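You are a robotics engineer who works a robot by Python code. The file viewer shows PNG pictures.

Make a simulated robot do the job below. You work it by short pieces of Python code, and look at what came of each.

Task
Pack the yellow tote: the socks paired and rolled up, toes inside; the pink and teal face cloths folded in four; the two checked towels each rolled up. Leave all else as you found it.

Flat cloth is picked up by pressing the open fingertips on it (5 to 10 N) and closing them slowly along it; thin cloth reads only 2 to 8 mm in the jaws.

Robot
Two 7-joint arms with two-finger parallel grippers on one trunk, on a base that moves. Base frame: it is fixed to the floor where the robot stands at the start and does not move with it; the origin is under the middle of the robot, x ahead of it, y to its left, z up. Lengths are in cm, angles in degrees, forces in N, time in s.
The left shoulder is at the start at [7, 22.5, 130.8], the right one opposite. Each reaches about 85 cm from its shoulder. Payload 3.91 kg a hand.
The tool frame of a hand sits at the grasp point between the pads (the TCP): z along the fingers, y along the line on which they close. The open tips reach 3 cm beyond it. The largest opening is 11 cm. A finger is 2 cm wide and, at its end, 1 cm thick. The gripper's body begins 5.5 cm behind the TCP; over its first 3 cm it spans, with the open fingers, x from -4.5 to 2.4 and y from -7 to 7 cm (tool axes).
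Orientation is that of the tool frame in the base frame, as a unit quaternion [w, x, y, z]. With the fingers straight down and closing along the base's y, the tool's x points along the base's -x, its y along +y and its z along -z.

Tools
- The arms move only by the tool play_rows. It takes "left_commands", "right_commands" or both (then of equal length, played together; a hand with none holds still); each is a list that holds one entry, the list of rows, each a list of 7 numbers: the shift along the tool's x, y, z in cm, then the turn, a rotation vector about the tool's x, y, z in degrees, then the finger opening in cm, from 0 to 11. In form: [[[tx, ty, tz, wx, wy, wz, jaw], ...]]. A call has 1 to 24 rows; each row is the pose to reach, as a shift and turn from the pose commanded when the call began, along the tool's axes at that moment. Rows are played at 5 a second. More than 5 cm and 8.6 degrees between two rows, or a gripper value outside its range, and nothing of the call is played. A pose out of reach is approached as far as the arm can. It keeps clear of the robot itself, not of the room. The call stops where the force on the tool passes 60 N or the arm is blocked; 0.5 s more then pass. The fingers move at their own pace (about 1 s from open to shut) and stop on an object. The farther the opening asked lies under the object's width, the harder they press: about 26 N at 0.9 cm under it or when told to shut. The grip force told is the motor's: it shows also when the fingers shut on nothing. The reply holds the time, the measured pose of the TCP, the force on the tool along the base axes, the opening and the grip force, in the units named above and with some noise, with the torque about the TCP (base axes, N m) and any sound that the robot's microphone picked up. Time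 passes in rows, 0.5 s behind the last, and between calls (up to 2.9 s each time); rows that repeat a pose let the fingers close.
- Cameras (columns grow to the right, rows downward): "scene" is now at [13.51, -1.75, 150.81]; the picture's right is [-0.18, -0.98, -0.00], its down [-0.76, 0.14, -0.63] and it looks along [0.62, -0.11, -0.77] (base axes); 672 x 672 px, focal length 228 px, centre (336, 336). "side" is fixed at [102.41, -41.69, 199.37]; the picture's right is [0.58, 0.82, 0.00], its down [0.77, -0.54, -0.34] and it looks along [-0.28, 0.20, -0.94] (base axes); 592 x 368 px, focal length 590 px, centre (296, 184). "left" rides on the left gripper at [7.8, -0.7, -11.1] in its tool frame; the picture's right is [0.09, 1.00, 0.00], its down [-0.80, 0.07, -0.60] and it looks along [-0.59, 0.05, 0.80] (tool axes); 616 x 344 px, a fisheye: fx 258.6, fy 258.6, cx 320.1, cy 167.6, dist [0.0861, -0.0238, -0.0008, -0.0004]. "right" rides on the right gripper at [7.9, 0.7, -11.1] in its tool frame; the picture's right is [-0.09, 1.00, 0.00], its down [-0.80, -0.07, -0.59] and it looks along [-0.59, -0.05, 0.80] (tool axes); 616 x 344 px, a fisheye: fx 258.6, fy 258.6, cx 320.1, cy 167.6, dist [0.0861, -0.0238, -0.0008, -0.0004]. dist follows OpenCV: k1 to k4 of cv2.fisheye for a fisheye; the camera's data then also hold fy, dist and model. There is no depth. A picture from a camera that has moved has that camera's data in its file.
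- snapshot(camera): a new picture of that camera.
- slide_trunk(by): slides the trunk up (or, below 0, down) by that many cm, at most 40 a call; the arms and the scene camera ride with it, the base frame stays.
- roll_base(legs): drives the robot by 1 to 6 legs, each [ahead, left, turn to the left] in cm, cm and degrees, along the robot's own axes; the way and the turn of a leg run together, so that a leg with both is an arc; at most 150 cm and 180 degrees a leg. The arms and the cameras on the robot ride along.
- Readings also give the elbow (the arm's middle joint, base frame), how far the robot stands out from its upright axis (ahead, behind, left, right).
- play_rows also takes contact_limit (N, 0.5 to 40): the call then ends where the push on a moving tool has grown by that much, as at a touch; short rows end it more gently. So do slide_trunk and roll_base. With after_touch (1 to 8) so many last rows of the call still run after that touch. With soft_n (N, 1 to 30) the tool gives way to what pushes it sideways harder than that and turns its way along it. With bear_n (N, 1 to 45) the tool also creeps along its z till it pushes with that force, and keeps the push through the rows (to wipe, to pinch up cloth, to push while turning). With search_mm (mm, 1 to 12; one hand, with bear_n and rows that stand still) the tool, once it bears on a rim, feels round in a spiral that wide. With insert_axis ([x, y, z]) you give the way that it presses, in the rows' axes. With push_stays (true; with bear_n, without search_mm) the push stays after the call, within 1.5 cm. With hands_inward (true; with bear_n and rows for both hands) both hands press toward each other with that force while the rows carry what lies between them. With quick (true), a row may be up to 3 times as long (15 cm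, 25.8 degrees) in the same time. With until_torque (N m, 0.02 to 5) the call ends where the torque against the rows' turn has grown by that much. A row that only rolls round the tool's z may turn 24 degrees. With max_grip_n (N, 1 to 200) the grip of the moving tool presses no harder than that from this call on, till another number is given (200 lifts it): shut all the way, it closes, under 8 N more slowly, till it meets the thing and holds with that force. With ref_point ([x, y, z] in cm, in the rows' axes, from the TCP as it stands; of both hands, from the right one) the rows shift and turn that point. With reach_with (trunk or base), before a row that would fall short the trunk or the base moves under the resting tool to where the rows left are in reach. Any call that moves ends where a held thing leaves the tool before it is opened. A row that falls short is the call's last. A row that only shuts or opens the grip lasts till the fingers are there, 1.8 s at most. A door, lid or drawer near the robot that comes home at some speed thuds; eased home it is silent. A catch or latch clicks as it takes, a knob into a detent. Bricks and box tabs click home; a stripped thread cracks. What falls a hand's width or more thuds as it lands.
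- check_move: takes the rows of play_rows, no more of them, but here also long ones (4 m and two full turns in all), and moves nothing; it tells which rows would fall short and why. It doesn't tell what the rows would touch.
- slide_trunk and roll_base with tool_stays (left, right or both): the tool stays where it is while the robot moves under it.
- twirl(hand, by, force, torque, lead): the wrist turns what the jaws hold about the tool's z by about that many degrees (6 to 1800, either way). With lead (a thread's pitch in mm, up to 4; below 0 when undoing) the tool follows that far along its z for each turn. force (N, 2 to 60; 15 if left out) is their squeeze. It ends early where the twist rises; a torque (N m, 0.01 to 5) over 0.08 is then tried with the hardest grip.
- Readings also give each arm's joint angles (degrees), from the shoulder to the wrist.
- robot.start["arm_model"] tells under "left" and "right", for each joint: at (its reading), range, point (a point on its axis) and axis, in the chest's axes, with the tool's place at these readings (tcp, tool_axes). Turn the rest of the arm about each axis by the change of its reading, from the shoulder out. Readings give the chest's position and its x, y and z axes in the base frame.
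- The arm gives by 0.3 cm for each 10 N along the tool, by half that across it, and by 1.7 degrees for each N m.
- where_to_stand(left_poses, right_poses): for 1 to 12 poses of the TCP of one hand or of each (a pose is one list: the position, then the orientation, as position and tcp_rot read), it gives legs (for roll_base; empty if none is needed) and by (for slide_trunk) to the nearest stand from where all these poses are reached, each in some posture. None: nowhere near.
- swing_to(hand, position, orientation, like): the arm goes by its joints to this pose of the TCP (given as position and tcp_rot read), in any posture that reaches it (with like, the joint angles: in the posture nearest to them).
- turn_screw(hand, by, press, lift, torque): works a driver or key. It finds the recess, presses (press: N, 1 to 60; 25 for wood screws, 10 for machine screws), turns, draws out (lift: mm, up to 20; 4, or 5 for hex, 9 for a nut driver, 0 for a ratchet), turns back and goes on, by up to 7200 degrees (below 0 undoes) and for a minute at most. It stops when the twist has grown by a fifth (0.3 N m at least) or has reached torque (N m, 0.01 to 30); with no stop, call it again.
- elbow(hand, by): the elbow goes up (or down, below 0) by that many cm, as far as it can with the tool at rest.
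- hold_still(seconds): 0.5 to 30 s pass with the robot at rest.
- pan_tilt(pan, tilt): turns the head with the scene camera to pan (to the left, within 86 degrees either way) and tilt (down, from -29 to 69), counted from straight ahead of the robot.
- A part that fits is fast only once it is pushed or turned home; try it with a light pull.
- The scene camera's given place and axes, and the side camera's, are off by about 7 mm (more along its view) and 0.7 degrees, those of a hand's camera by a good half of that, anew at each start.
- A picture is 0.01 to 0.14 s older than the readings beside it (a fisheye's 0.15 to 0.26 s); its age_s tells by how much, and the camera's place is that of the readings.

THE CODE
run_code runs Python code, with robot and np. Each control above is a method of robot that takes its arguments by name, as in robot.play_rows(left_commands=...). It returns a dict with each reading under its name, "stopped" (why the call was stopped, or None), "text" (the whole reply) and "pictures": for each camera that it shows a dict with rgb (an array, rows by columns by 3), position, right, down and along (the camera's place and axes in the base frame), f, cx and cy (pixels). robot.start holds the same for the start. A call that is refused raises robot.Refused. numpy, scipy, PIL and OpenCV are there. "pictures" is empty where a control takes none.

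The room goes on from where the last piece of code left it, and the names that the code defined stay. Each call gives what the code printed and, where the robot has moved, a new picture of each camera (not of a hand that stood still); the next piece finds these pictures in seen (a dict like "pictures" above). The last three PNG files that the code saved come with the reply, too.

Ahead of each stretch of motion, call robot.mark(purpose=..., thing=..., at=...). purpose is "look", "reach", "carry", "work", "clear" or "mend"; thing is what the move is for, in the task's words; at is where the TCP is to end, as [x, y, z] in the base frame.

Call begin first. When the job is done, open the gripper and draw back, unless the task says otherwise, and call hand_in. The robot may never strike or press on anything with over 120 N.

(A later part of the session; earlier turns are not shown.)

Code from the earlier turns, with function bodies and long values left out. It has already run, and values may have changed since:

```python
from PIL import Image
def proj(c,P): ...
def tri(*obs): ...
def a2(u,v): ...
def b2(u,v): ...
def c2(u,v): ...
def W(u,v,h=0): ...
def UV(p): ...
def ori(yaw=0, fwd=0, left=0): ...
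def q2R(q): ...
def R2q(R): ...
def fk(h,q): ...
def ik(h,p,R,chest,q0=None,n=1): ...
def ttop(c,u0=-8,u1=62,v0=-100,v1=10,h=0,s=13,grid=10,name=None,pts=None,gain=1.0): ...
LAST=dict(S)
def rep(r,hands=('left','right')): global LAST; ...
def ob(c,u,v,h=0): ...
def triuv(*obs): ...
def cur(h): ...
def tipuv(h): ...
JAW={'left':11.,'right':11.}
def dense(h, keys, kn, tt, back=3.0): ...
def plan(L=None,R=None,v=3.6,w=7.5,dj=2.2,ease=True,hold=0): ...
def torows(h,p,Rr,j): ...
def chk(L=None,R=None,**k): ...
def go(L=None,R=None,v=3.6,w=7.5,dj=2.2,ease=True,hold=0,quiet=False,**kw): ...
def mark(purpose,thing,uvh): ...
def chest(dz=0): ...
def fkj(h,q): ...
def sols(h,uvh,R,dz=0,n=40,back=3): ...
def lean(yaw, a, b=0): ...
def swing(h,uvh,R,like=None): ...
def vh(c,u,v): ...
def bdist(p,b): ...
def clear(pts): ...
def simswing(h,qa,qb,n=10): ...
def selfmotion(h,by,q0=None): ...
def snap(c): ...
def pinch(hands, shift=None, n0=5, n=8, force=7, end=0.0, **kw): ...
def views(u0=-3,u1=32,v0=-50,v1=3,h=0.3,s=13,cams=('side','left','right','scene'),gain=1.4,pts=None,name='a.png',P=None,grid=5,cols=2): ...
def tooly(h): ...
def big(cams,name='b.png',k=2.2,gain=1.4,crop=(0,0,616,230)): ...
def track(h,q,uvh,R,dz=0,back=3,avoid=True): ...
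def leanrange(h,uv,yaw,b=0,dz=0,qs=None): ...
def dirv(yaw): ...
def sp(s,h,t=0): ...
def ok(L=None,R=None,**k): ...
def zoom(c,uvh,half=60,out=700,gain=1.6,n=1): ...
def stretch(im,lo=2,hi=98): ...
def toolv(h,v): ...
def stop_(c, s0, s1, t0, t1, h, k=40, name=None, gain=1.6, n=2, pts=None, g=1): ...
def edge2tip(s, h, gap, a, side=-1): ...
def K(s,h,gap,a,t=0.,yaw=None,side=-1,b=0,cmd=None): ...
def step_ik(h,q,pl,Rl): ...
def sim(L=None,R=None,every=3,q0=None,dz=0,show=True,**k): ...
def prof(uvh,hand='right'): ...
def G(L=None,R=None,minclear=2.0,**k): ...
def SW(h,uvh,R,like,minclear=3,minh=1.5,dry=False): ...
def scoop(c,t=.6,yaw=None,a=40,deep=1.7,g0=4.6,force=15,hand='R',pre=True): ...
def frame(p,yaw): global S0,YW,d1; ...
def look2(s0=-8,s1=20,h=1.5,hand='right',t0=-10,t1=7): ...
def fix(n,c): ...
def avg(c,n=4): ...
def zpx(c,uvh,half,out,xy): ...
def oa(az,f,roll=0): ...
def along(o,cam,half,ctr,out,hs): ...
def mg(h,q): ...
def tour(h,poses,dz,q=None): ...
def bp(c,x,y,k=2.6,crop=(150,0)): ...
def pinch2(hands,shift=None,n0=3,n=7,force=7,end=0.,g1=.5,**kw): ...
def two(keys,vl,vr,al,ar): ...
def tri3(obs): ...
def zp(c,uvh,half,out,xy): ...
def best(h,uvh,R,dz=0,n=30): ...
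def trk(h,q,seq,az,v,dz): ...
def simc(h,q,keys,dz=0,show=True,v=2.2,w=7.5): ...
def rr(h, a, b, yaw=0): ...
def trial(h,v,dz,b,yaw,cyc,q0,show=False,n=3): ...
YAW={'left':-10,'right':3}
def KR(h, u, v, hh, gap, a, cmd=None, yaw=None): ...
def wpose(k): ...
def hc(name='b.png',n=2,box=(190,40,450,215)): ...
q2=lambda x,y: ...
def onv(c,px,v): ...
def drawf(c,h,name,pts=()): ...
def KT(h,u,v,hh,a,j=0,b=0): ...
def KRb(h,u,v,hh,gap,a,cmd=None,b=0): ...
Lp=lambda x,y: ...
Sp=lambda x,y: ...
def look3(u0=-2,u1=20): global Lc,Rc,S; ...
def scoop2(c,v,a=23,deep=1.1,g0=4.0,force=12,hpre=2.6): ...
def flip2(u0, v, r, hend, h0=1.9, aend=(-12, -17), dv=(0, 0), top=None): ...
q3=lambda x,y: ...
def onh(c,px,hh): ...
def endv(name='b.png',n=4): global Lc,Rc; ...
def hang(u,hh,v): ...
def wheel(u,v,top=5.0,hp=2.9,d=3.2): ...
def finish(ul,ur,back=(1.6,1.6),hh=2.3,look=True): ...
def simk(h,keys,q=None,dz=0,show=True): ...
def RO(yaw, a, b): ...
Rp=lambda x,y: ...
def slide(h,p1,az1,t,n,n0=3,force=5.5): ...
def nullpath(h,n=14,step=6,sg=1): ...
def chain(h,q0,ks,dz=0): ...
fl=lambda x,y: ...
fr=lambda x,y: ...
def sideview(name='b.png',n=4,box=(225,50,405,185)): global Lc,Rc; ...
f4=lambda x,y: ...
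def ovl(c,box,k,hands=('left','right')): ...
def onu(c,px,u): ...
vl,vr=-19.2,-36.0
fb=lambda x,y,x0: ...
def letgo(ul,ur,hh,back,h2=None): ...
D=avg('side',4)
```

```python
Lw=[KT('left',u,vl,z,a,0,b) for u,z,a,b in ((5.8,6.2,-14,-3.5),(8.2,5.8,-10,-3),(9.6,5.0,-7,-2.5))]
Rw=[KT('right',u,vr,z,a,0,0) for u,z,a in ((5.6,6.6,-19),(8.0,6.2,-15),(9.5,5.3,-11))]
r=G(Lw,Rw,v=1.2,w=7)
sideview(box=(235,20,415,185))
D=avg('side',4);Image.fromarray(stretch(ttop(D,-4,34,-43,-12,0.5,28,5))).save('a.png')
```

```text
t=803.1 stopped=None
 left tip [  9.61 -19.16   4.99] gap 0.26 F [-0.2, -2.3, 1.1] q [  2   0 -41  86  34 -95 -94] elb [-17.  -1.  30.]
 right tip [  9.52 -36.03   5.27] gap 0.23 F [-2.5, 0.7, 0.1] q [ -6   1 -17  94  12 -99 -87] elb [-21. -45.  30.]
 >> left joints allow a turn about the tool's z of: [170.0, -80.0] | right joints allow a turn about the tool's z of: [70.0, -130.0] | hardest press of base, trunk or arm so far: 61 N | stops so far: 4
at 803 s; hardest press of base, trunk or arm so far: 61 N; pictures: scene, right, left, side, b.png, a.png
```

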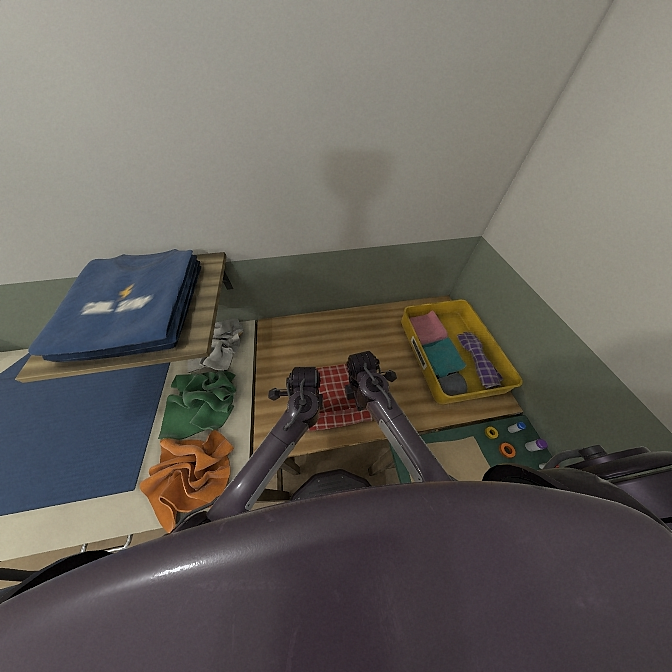

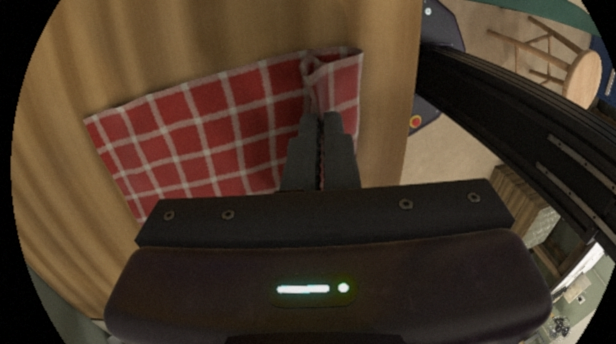

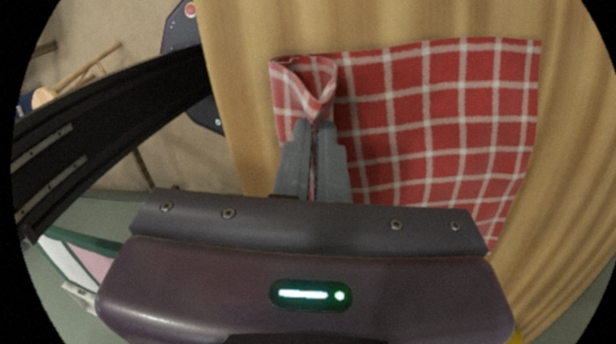

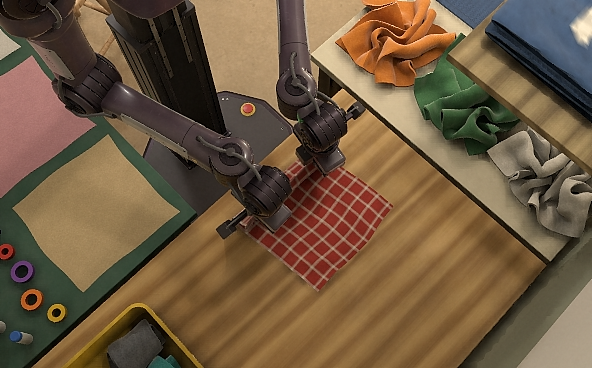

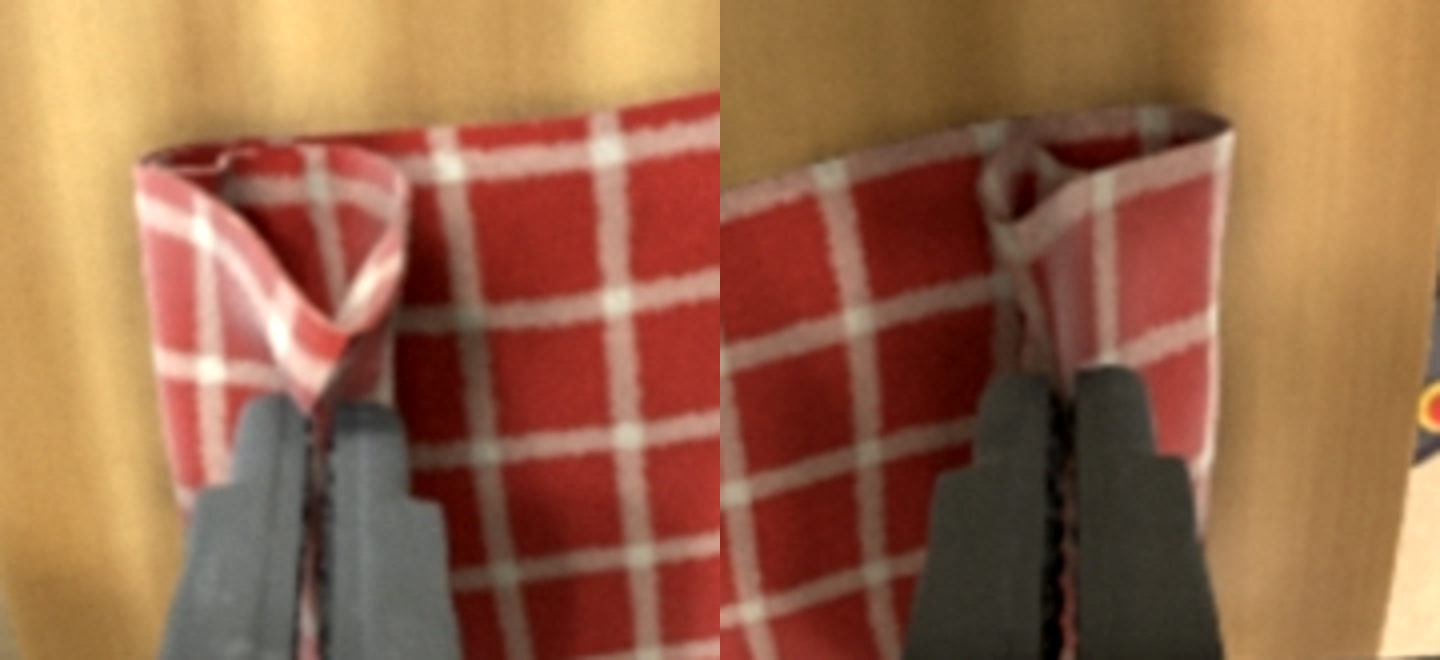

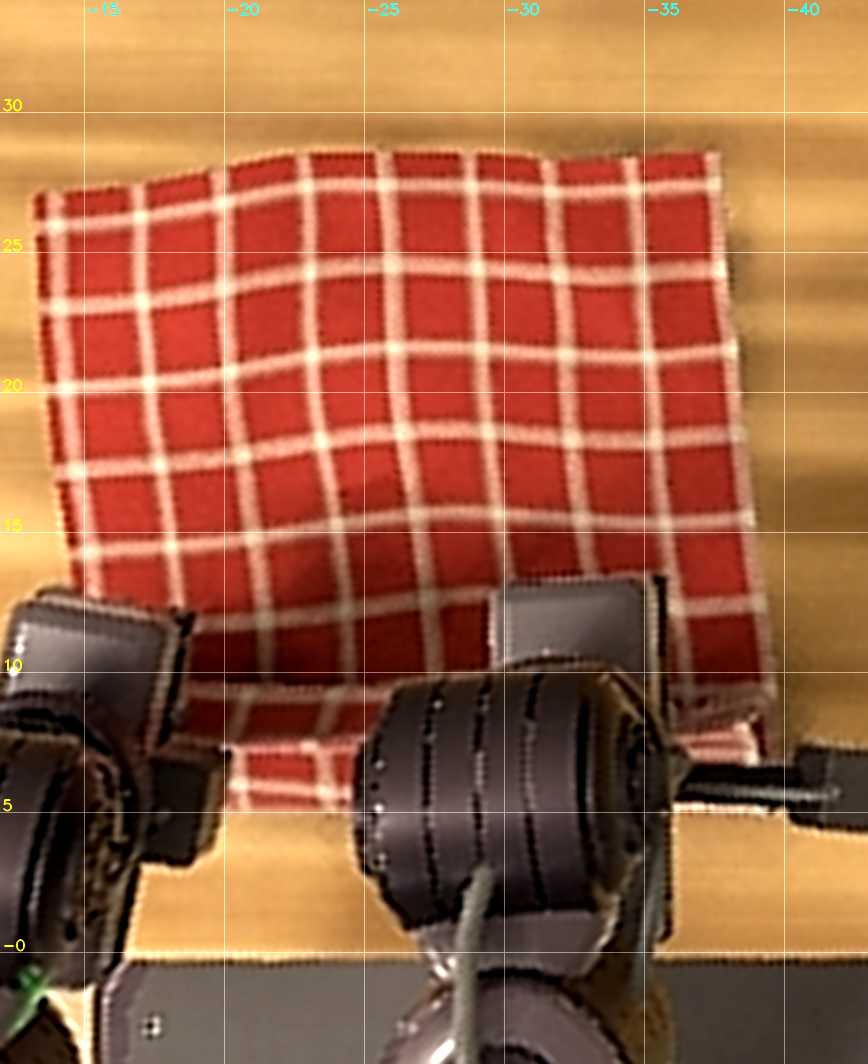

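```python
Lw=[KT('left',u,vl,z,a,0,b) for u,z,a,b in ((11.0,4.0,-8,-2.5),(12.0,2.8,-8,-2.5))]
Rw=[KT('right',u,vr,z,a,0,0) for u,z,a in ((11.2,4.1,-13),(12.4,2.8,-14))]
r=G(Lw,Rw,v=1.1,w=7)
sideview(box=(235,20,415,185))
```

```text
t=805.2 stopped=None
 left tip [ 12.12 -19.22   2.78] gap 0.26 F [-0.5, -0.9, 1.5] q [  5  -4 -36  76  31 -91 -95] elb [-15.  -3.  31.]
 right tip [ 12.4  -36.02   2.81] gap 0.23 F [-1.8, 1.0, -0.1] q [  1  -2 -14  82  10 -97 -88] elb [-17. -44.  30.]
 >> left joints allow a turn about the tool's z of: [250.0, -30.0] | right joints allow a turn about the tool's z of: [80.0, -160.0] | hardest press of base, trunk or arm so far: 61 N | stops so far: 4
at 805 s; hardest press of base, trunk or arm so far: 61 N; pictures: scene, right, left, side, b.png
```

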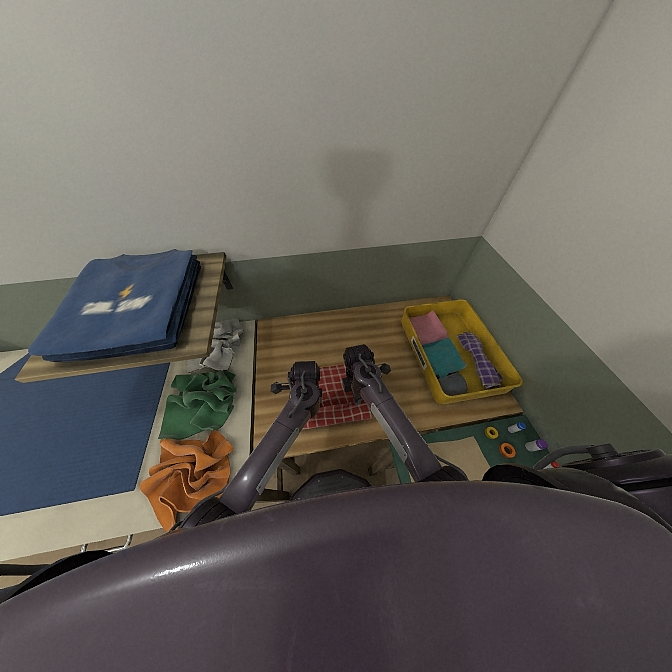

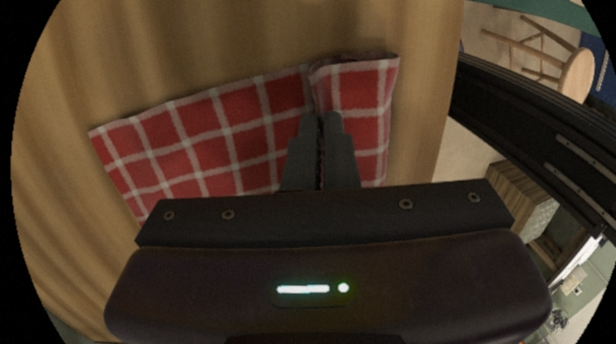

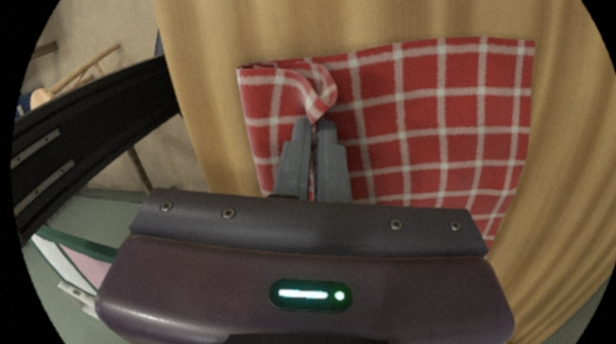

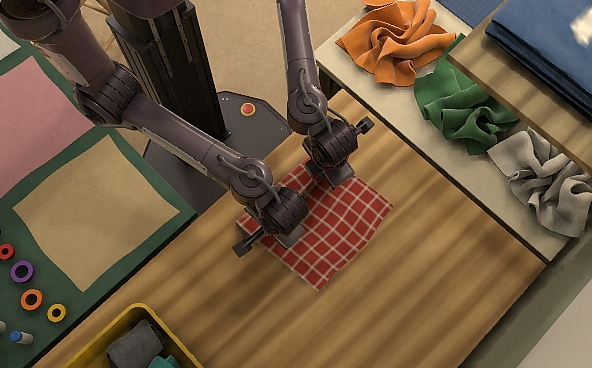

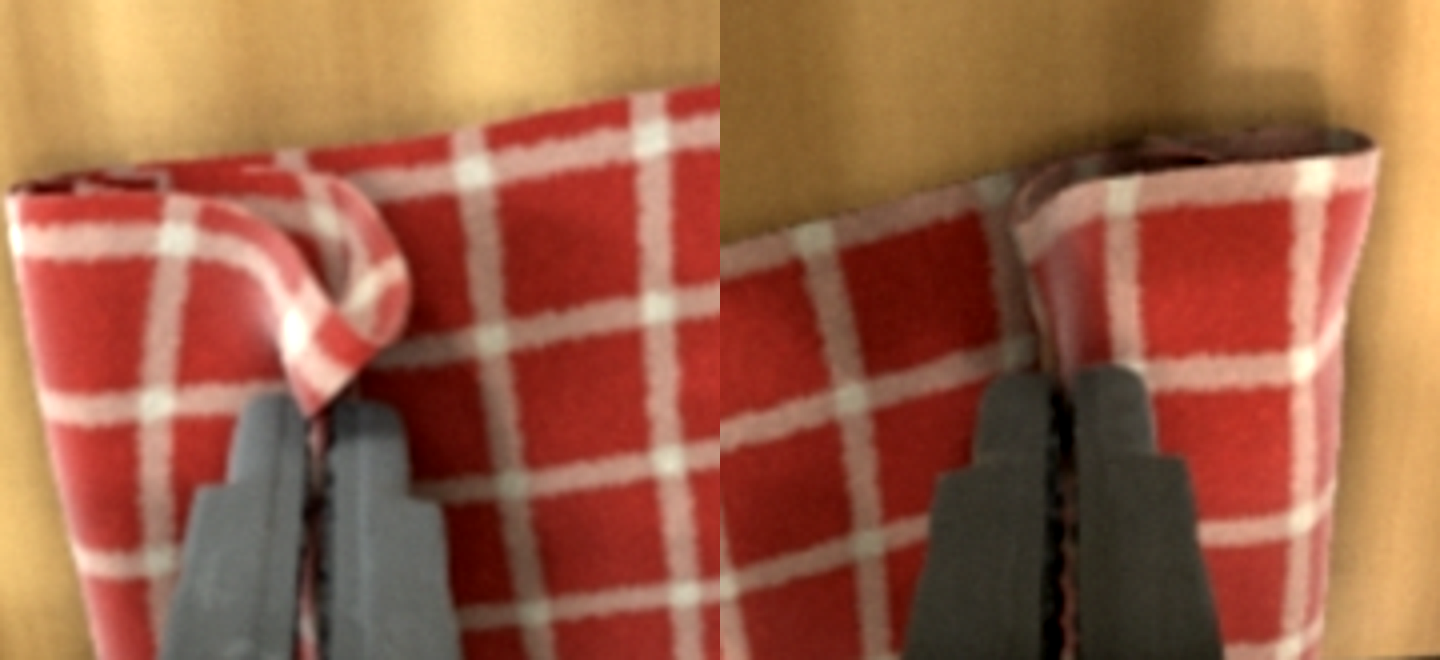

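```python
L=[KRb('left',12.0,vl,2.5,1.9,-6,None,-2),KRb('left',12.3,vl,2.4,2.6,-2,None,-1.5),KRb('left',11.4,vl,5.3,3.4,6,None,-1),KRb('left',3.6,vl,5.3,4.4,25)]
R=[KRb('right',12.3,vr,2.5,1.9,-10),KRb('right',12.6,vr,2.4,2.6,-4),KRb('right',11.7,vr,5.3,3.4,5),KRb('right',3.8,vr,5.3,4.4,25)]
mark('clear','red checked towel',(5.6,-27.6,6))
G(L[:2],R[:2],v=.9,dj=.8,quiet=True,ease=False)
r=G(L[2:],R[2:],v=2.2)
look3()
```

```text
t=808.8 stopped=None
 left tip [  5.47 -19.58   6.19] gap 4.41 F [0.0, -1.3, 0.9] q [-21  12 -49 107  44 -55 -95] elb [-29.   5.  32.]
 right tip [  5.74 -35.89   6.22] gap 4.35 F [-0.6, -0.8, -0.6] q [-32  17 -30 115  27 -54 -85] elb [-34. -53.  35.]
 >> left joints allow a turn about the tool's z of: [270.0, -50.0] | right joints allow a turn about the tool's z of: [50.0, -240.0] | hardest press of base, trunk or arm so far: 61 N | stops so far: 4
at 809 s; hardest press of base, trunk or arm so far: 61 N; pictures: scene, right, left, side, b.png, a.png
```

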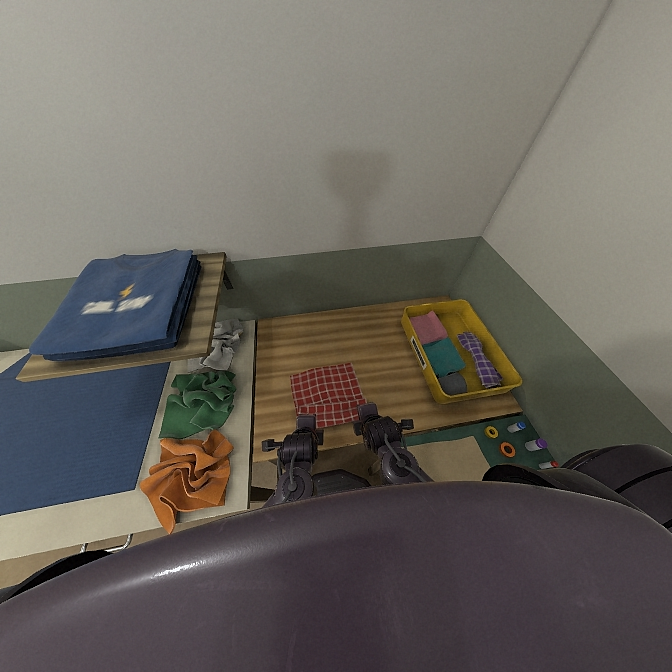

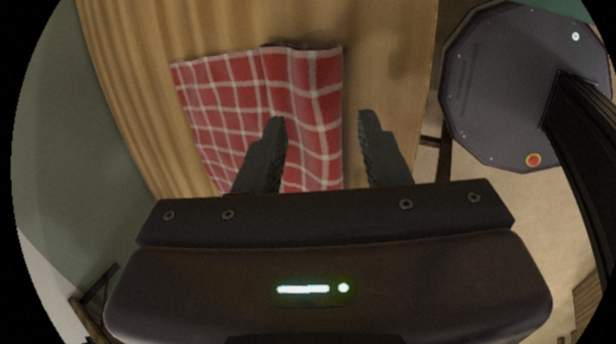

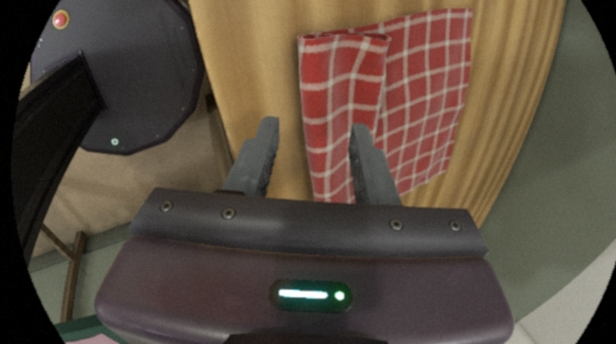

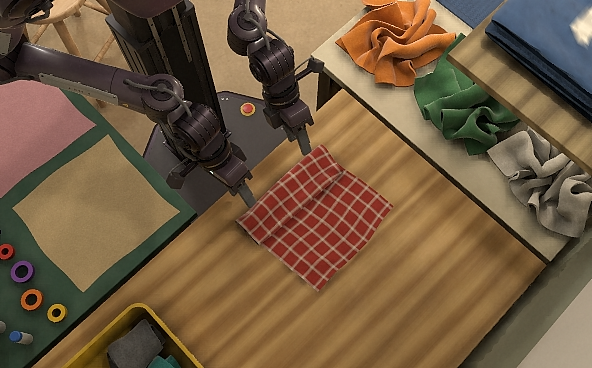

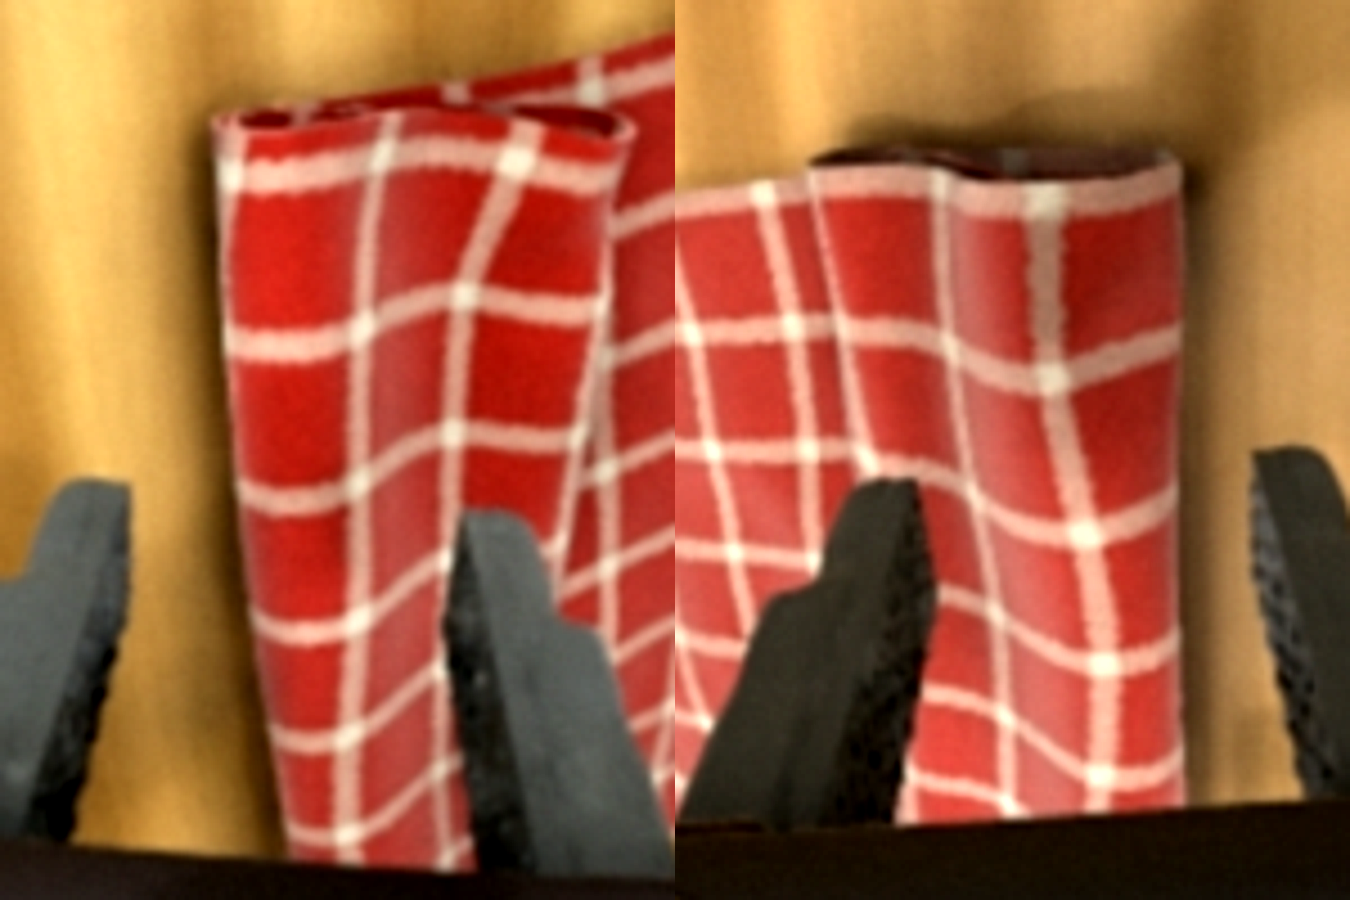

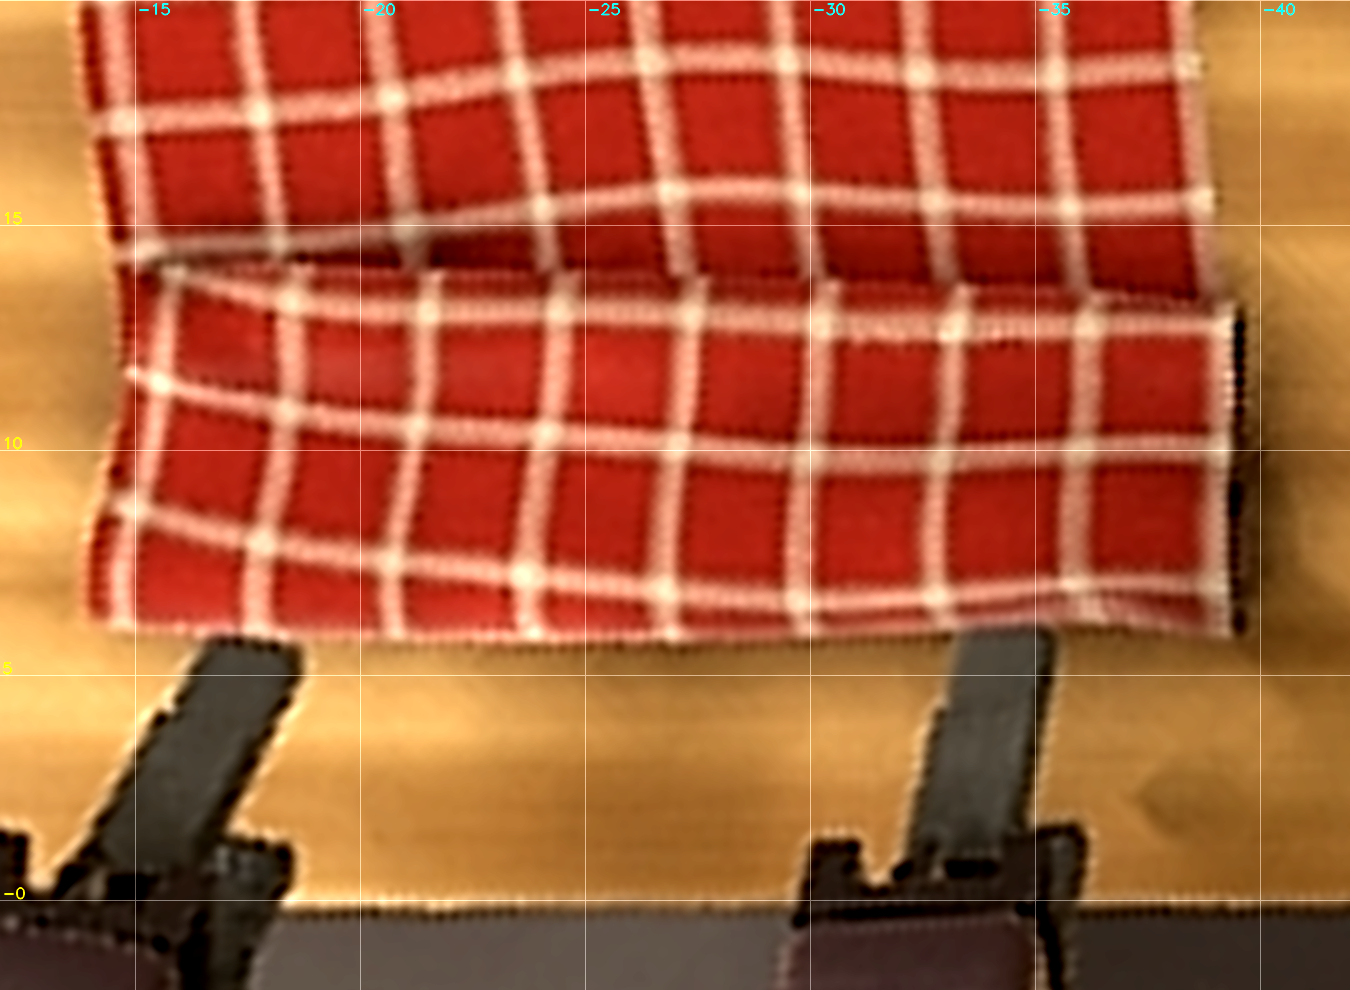

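```python
def KF(h,u,v,hh,gap,a,b=0):
    y=np.radians(YAW[h]);ca,sa=np.cos(np.radians(a)),np.sin(np.radians(a))
    return ((u-gap/2*ca*np.cos(y),v-gap/2*ca*np.sin(y),hh-gap/2*sa),rr(h,a,b,YAW[h]),gap)
vl,vr=-19.8,-34.6
Lt=[KF('left',12.5,vl,6,8,12),KF('left',15.2,vl,3.4,10.8,2),KF('left',15.0,vl,.6,10.8,0),KF('left',12.5,vl,.6,9.4,0),KF('left',10.3,vl,.6,8.2,0)]
Rt=[KF('right',12.5,vr,6,8,12),KF('right',14.8,vr,3.4,10.8,2),KF('right',14.6,vr,.6,10.8,0),KF('right',12.5,vr,.6,9.4,0),KF('right',10.5,vr,.6,8.2,0)]
print(ok(Lt,Rt,v=2));o=sim(Lt,Rt,v=2,every=2)
```

```text
8 rows: every row is in reach
l 0 err 0.0 [-18  10 -47 105  43 -60 -96] elb [-28.   4.  32.] (16.4, 'table', 4)
l 2 err 0.0 [ -9   3 -41  96  39 -76 -98] elb [-23.   0.  30.] (16.1, 'table', 4)
l 4 err 0.0 [ -4  -2 -35  85  27 -81 -92] elb [-21.  -2.  30.] (13.2, 'table', 4)
l 6 err 0.0 [ -8   0 -36  87  26 -80 -90] elb [-22.  -1.  30.] (12.1, 'table', 4)
l 7 err 0.0 [ -9   1 -37  88  27 -80 -90] elb [-23.  -1.  30.] (12.1, 'table', 4)
left worst (12.1, 'table', 4)
r 0 err 0.0 [-29  15 -28 114  25 -59 -85] elb [-33. -52.  34.] (11.7, 'Rshelf', 1)
r 2 err 0.0 [-19   7 -24 105  19 -76 -87] elb [-28. -48.  32.] (15.8, 'Rshelf', 1)
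r 4 err 0.0 [-12   2 -20  94  16 -81 -89] elb [-24. -45.  31.] (13.2, 'table', 4)
r 6 err 0.0 [-15   2 -20  95  16 -79 -88] elb [-26. -45.  31.] (12.1, 'table', 4)
r 7 err 0.0 [-17   3 -21  96  16 -79 -88] elb [-27. -46.  31.] (12.1, 'table', 4)
right worst (11.7, 'Rshelf', 1)
at 809 s; hardest press of base, trunk or arm so far: 61 N; pictures: scene, side
```

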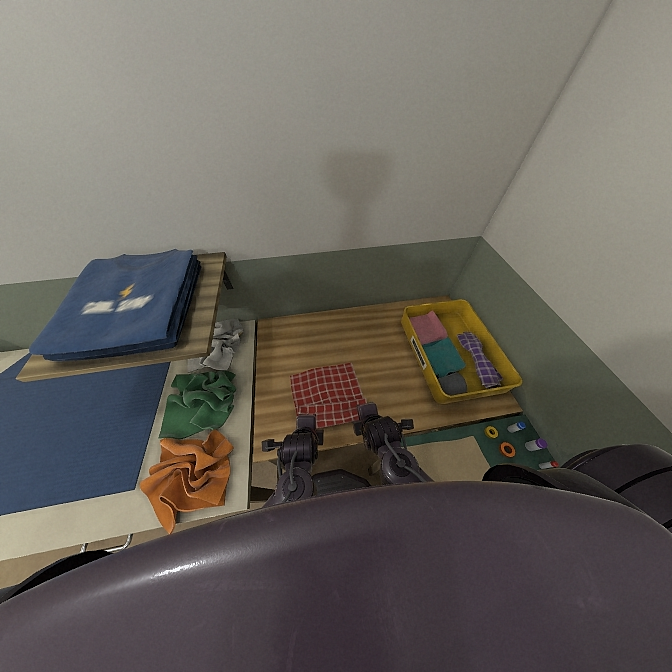

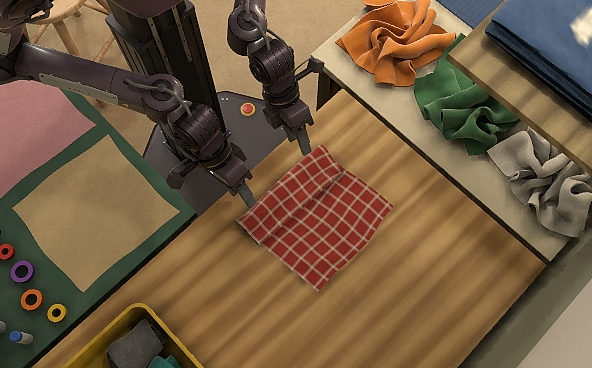

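```python
mark('work','red checked towel: tighten the roll',(6.3,-27,0.6))
G(Lt[:3],Rt[:3],v=2,quiet=True)
r=G(Lt[3:],Rt[3:],v=.9,dj=.8,ease=False)
sideview(box=(215,20,425,185))
D=avg('side',4);Image.fromarray(stretch(ttop(D,-4,34,-43,-12,0.5,28,5))).save('a.png')
```

```text
t=811.8 stopped=None
 left tip [  6.29 -19.11   0.65] gap 8.15 F [2.5, -0.5, 1.4] q [ -9  -1 -37  88  34 -79 -97] elb [-23.  -2.  31.]
 right tip [  6.4  -34.83   0.53] gap 8.32 F [-0.4, -1.2, 1.7] q [-17   4 -21  97  16 -79 -87] elb [-27. -46.  31.]
 >> left joints allow a turn about the tool's z of: [250.0, -30.0] | right joints allow a turn about the tool's z of: [70.0, -250.0] | hardest press of base, trunk or arm so far: 61 N | stops so far: 4
at 812 s; hardest press of base, trunk or arm so far: 61 N; pictures: scene, right, left, side, b.png, a.png
```

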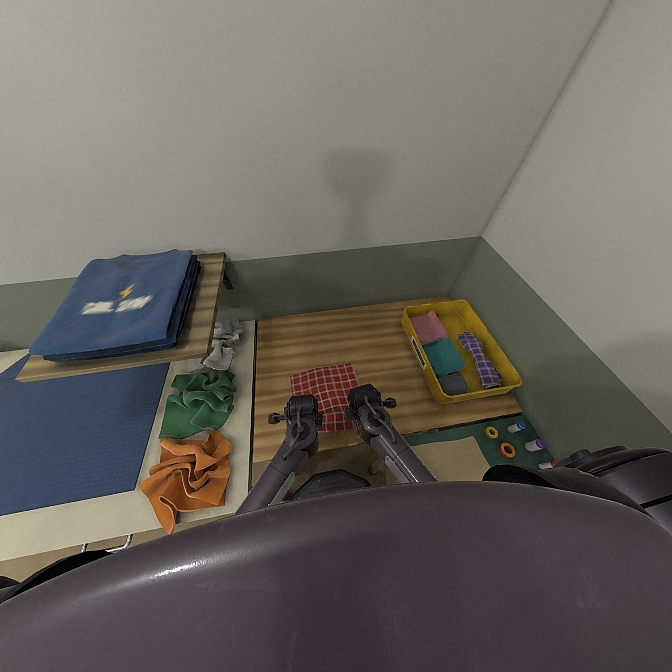

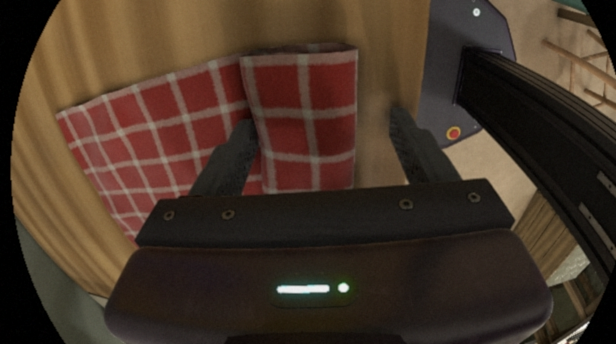

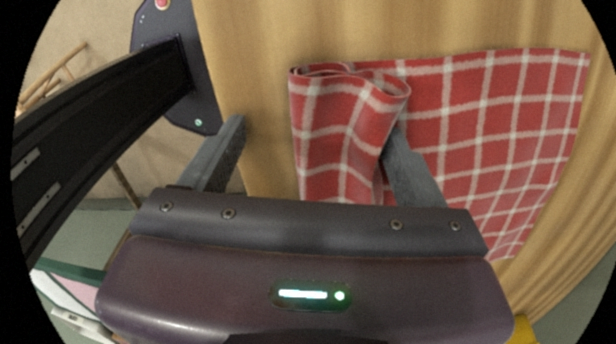

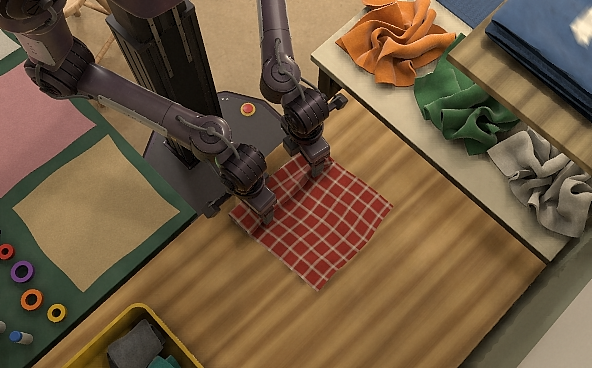

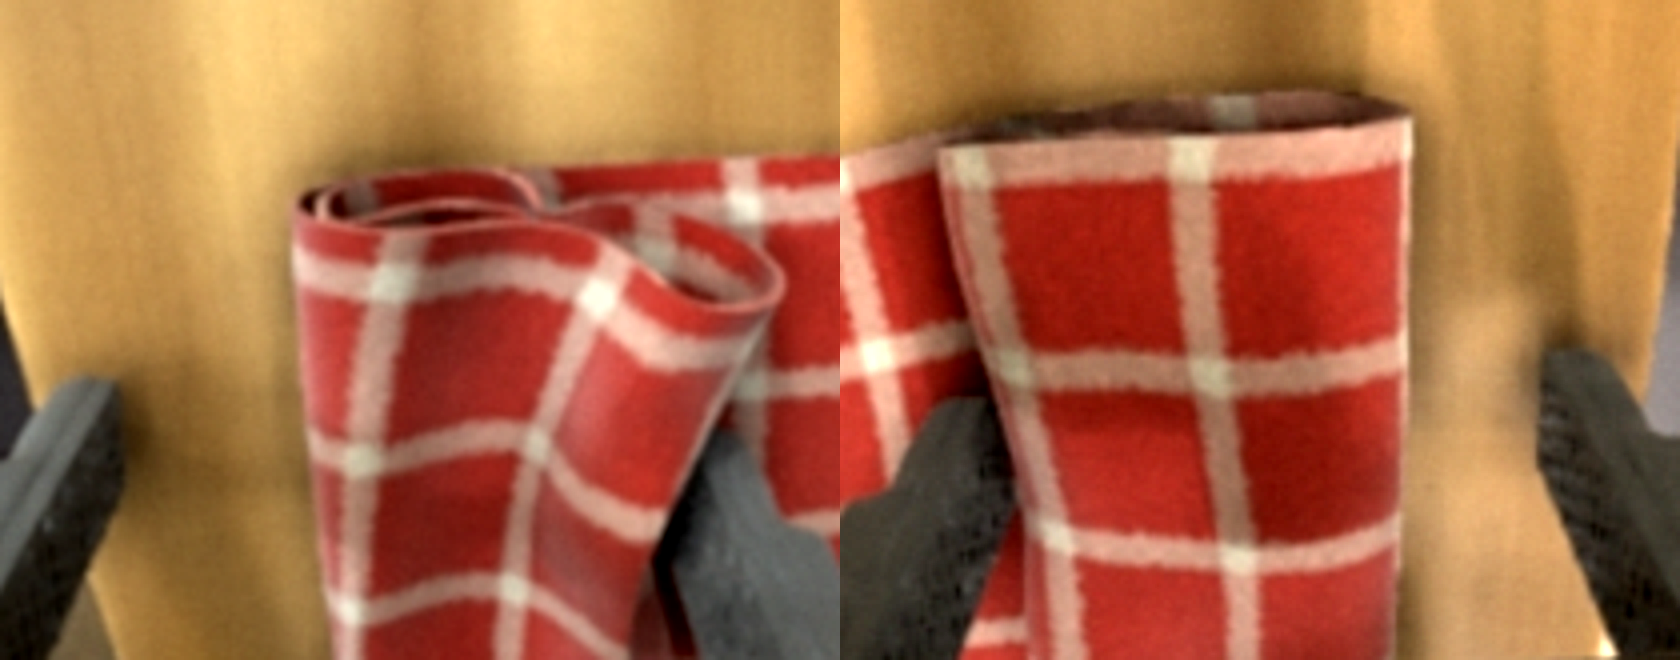

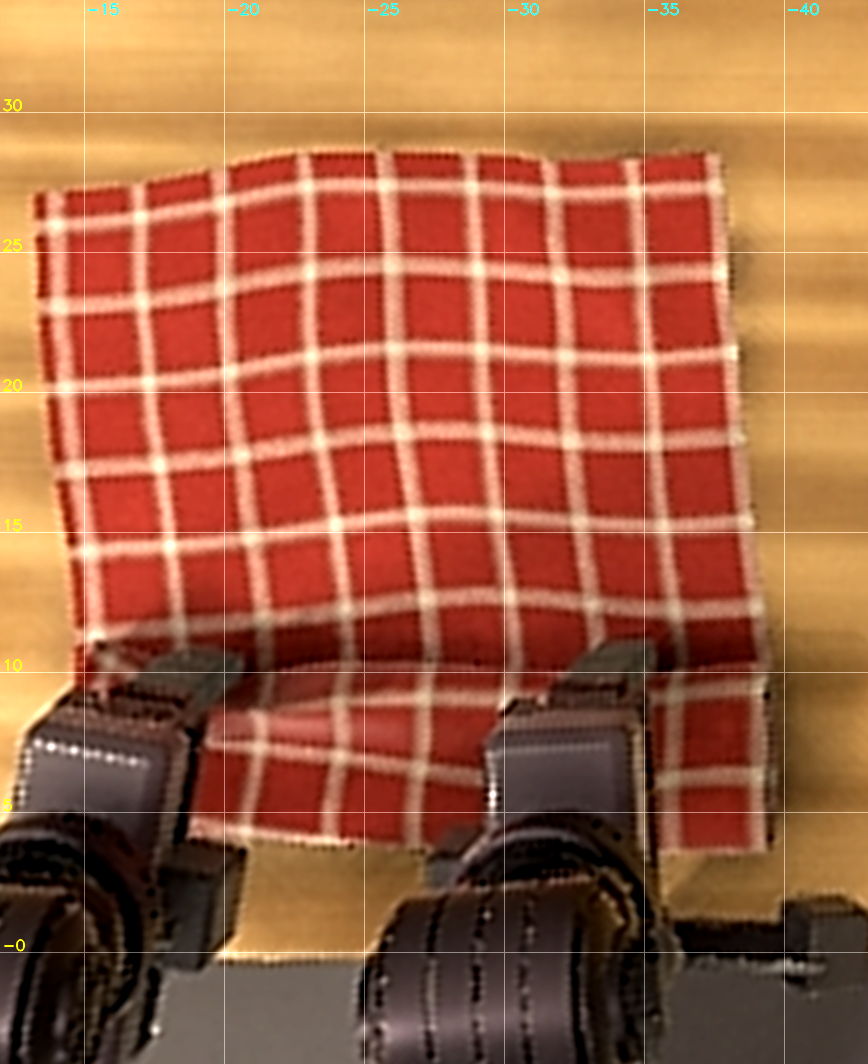

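```python
Lt=[KF('left',9.7,vl,.6,7.8,0),KF('left',10.4,vl,2.2,8.4,9),KR('left',2.0,-19.2,1.0,8.6,22),KR('left',2.6,-19.2,1.2,6.4,30)]
Rt=[KF('right',10.1,vr,.6,7.9,0),KF('right',10.6,vr,2.2,8.6,9),KR('right',1.8,-34.9,1.0,8.8,22),KR('right',2.2,-34.9,1.2,6.4,30)]
vl,vr=-19.2,-34.9
r=G(Lt,Rt,v=1.4,dj=1.2)
look3()
```

```text
t=813.8 stopped=None
 left tip [  5.37 -19.64   2.75] gap 6.38 F [0.7, -1.3, 0.6] q [-25   8 -44 100  36 -42 -93] elb [-31.   3.  33.]
 right tip [  4.95 -34.73   2.88] gap 6.38 F [-2.0, -1.0, -0.8] q [-34  14 -31 108  27 -42 -85] elb [-35. -52.  35.]
 >> left joints allow a turn about the tool's z of: [260.0, -40.0] | right joints allow a turn about the tool's z of: [60.0, -230.0] | hardest press of base, trunk or arm so far: 61 N | stops so far: 4
at 814 s; hardest press of base, trunk or arm so far: 61 N; pictures: scene, right, left, side, b.png, a.png
```

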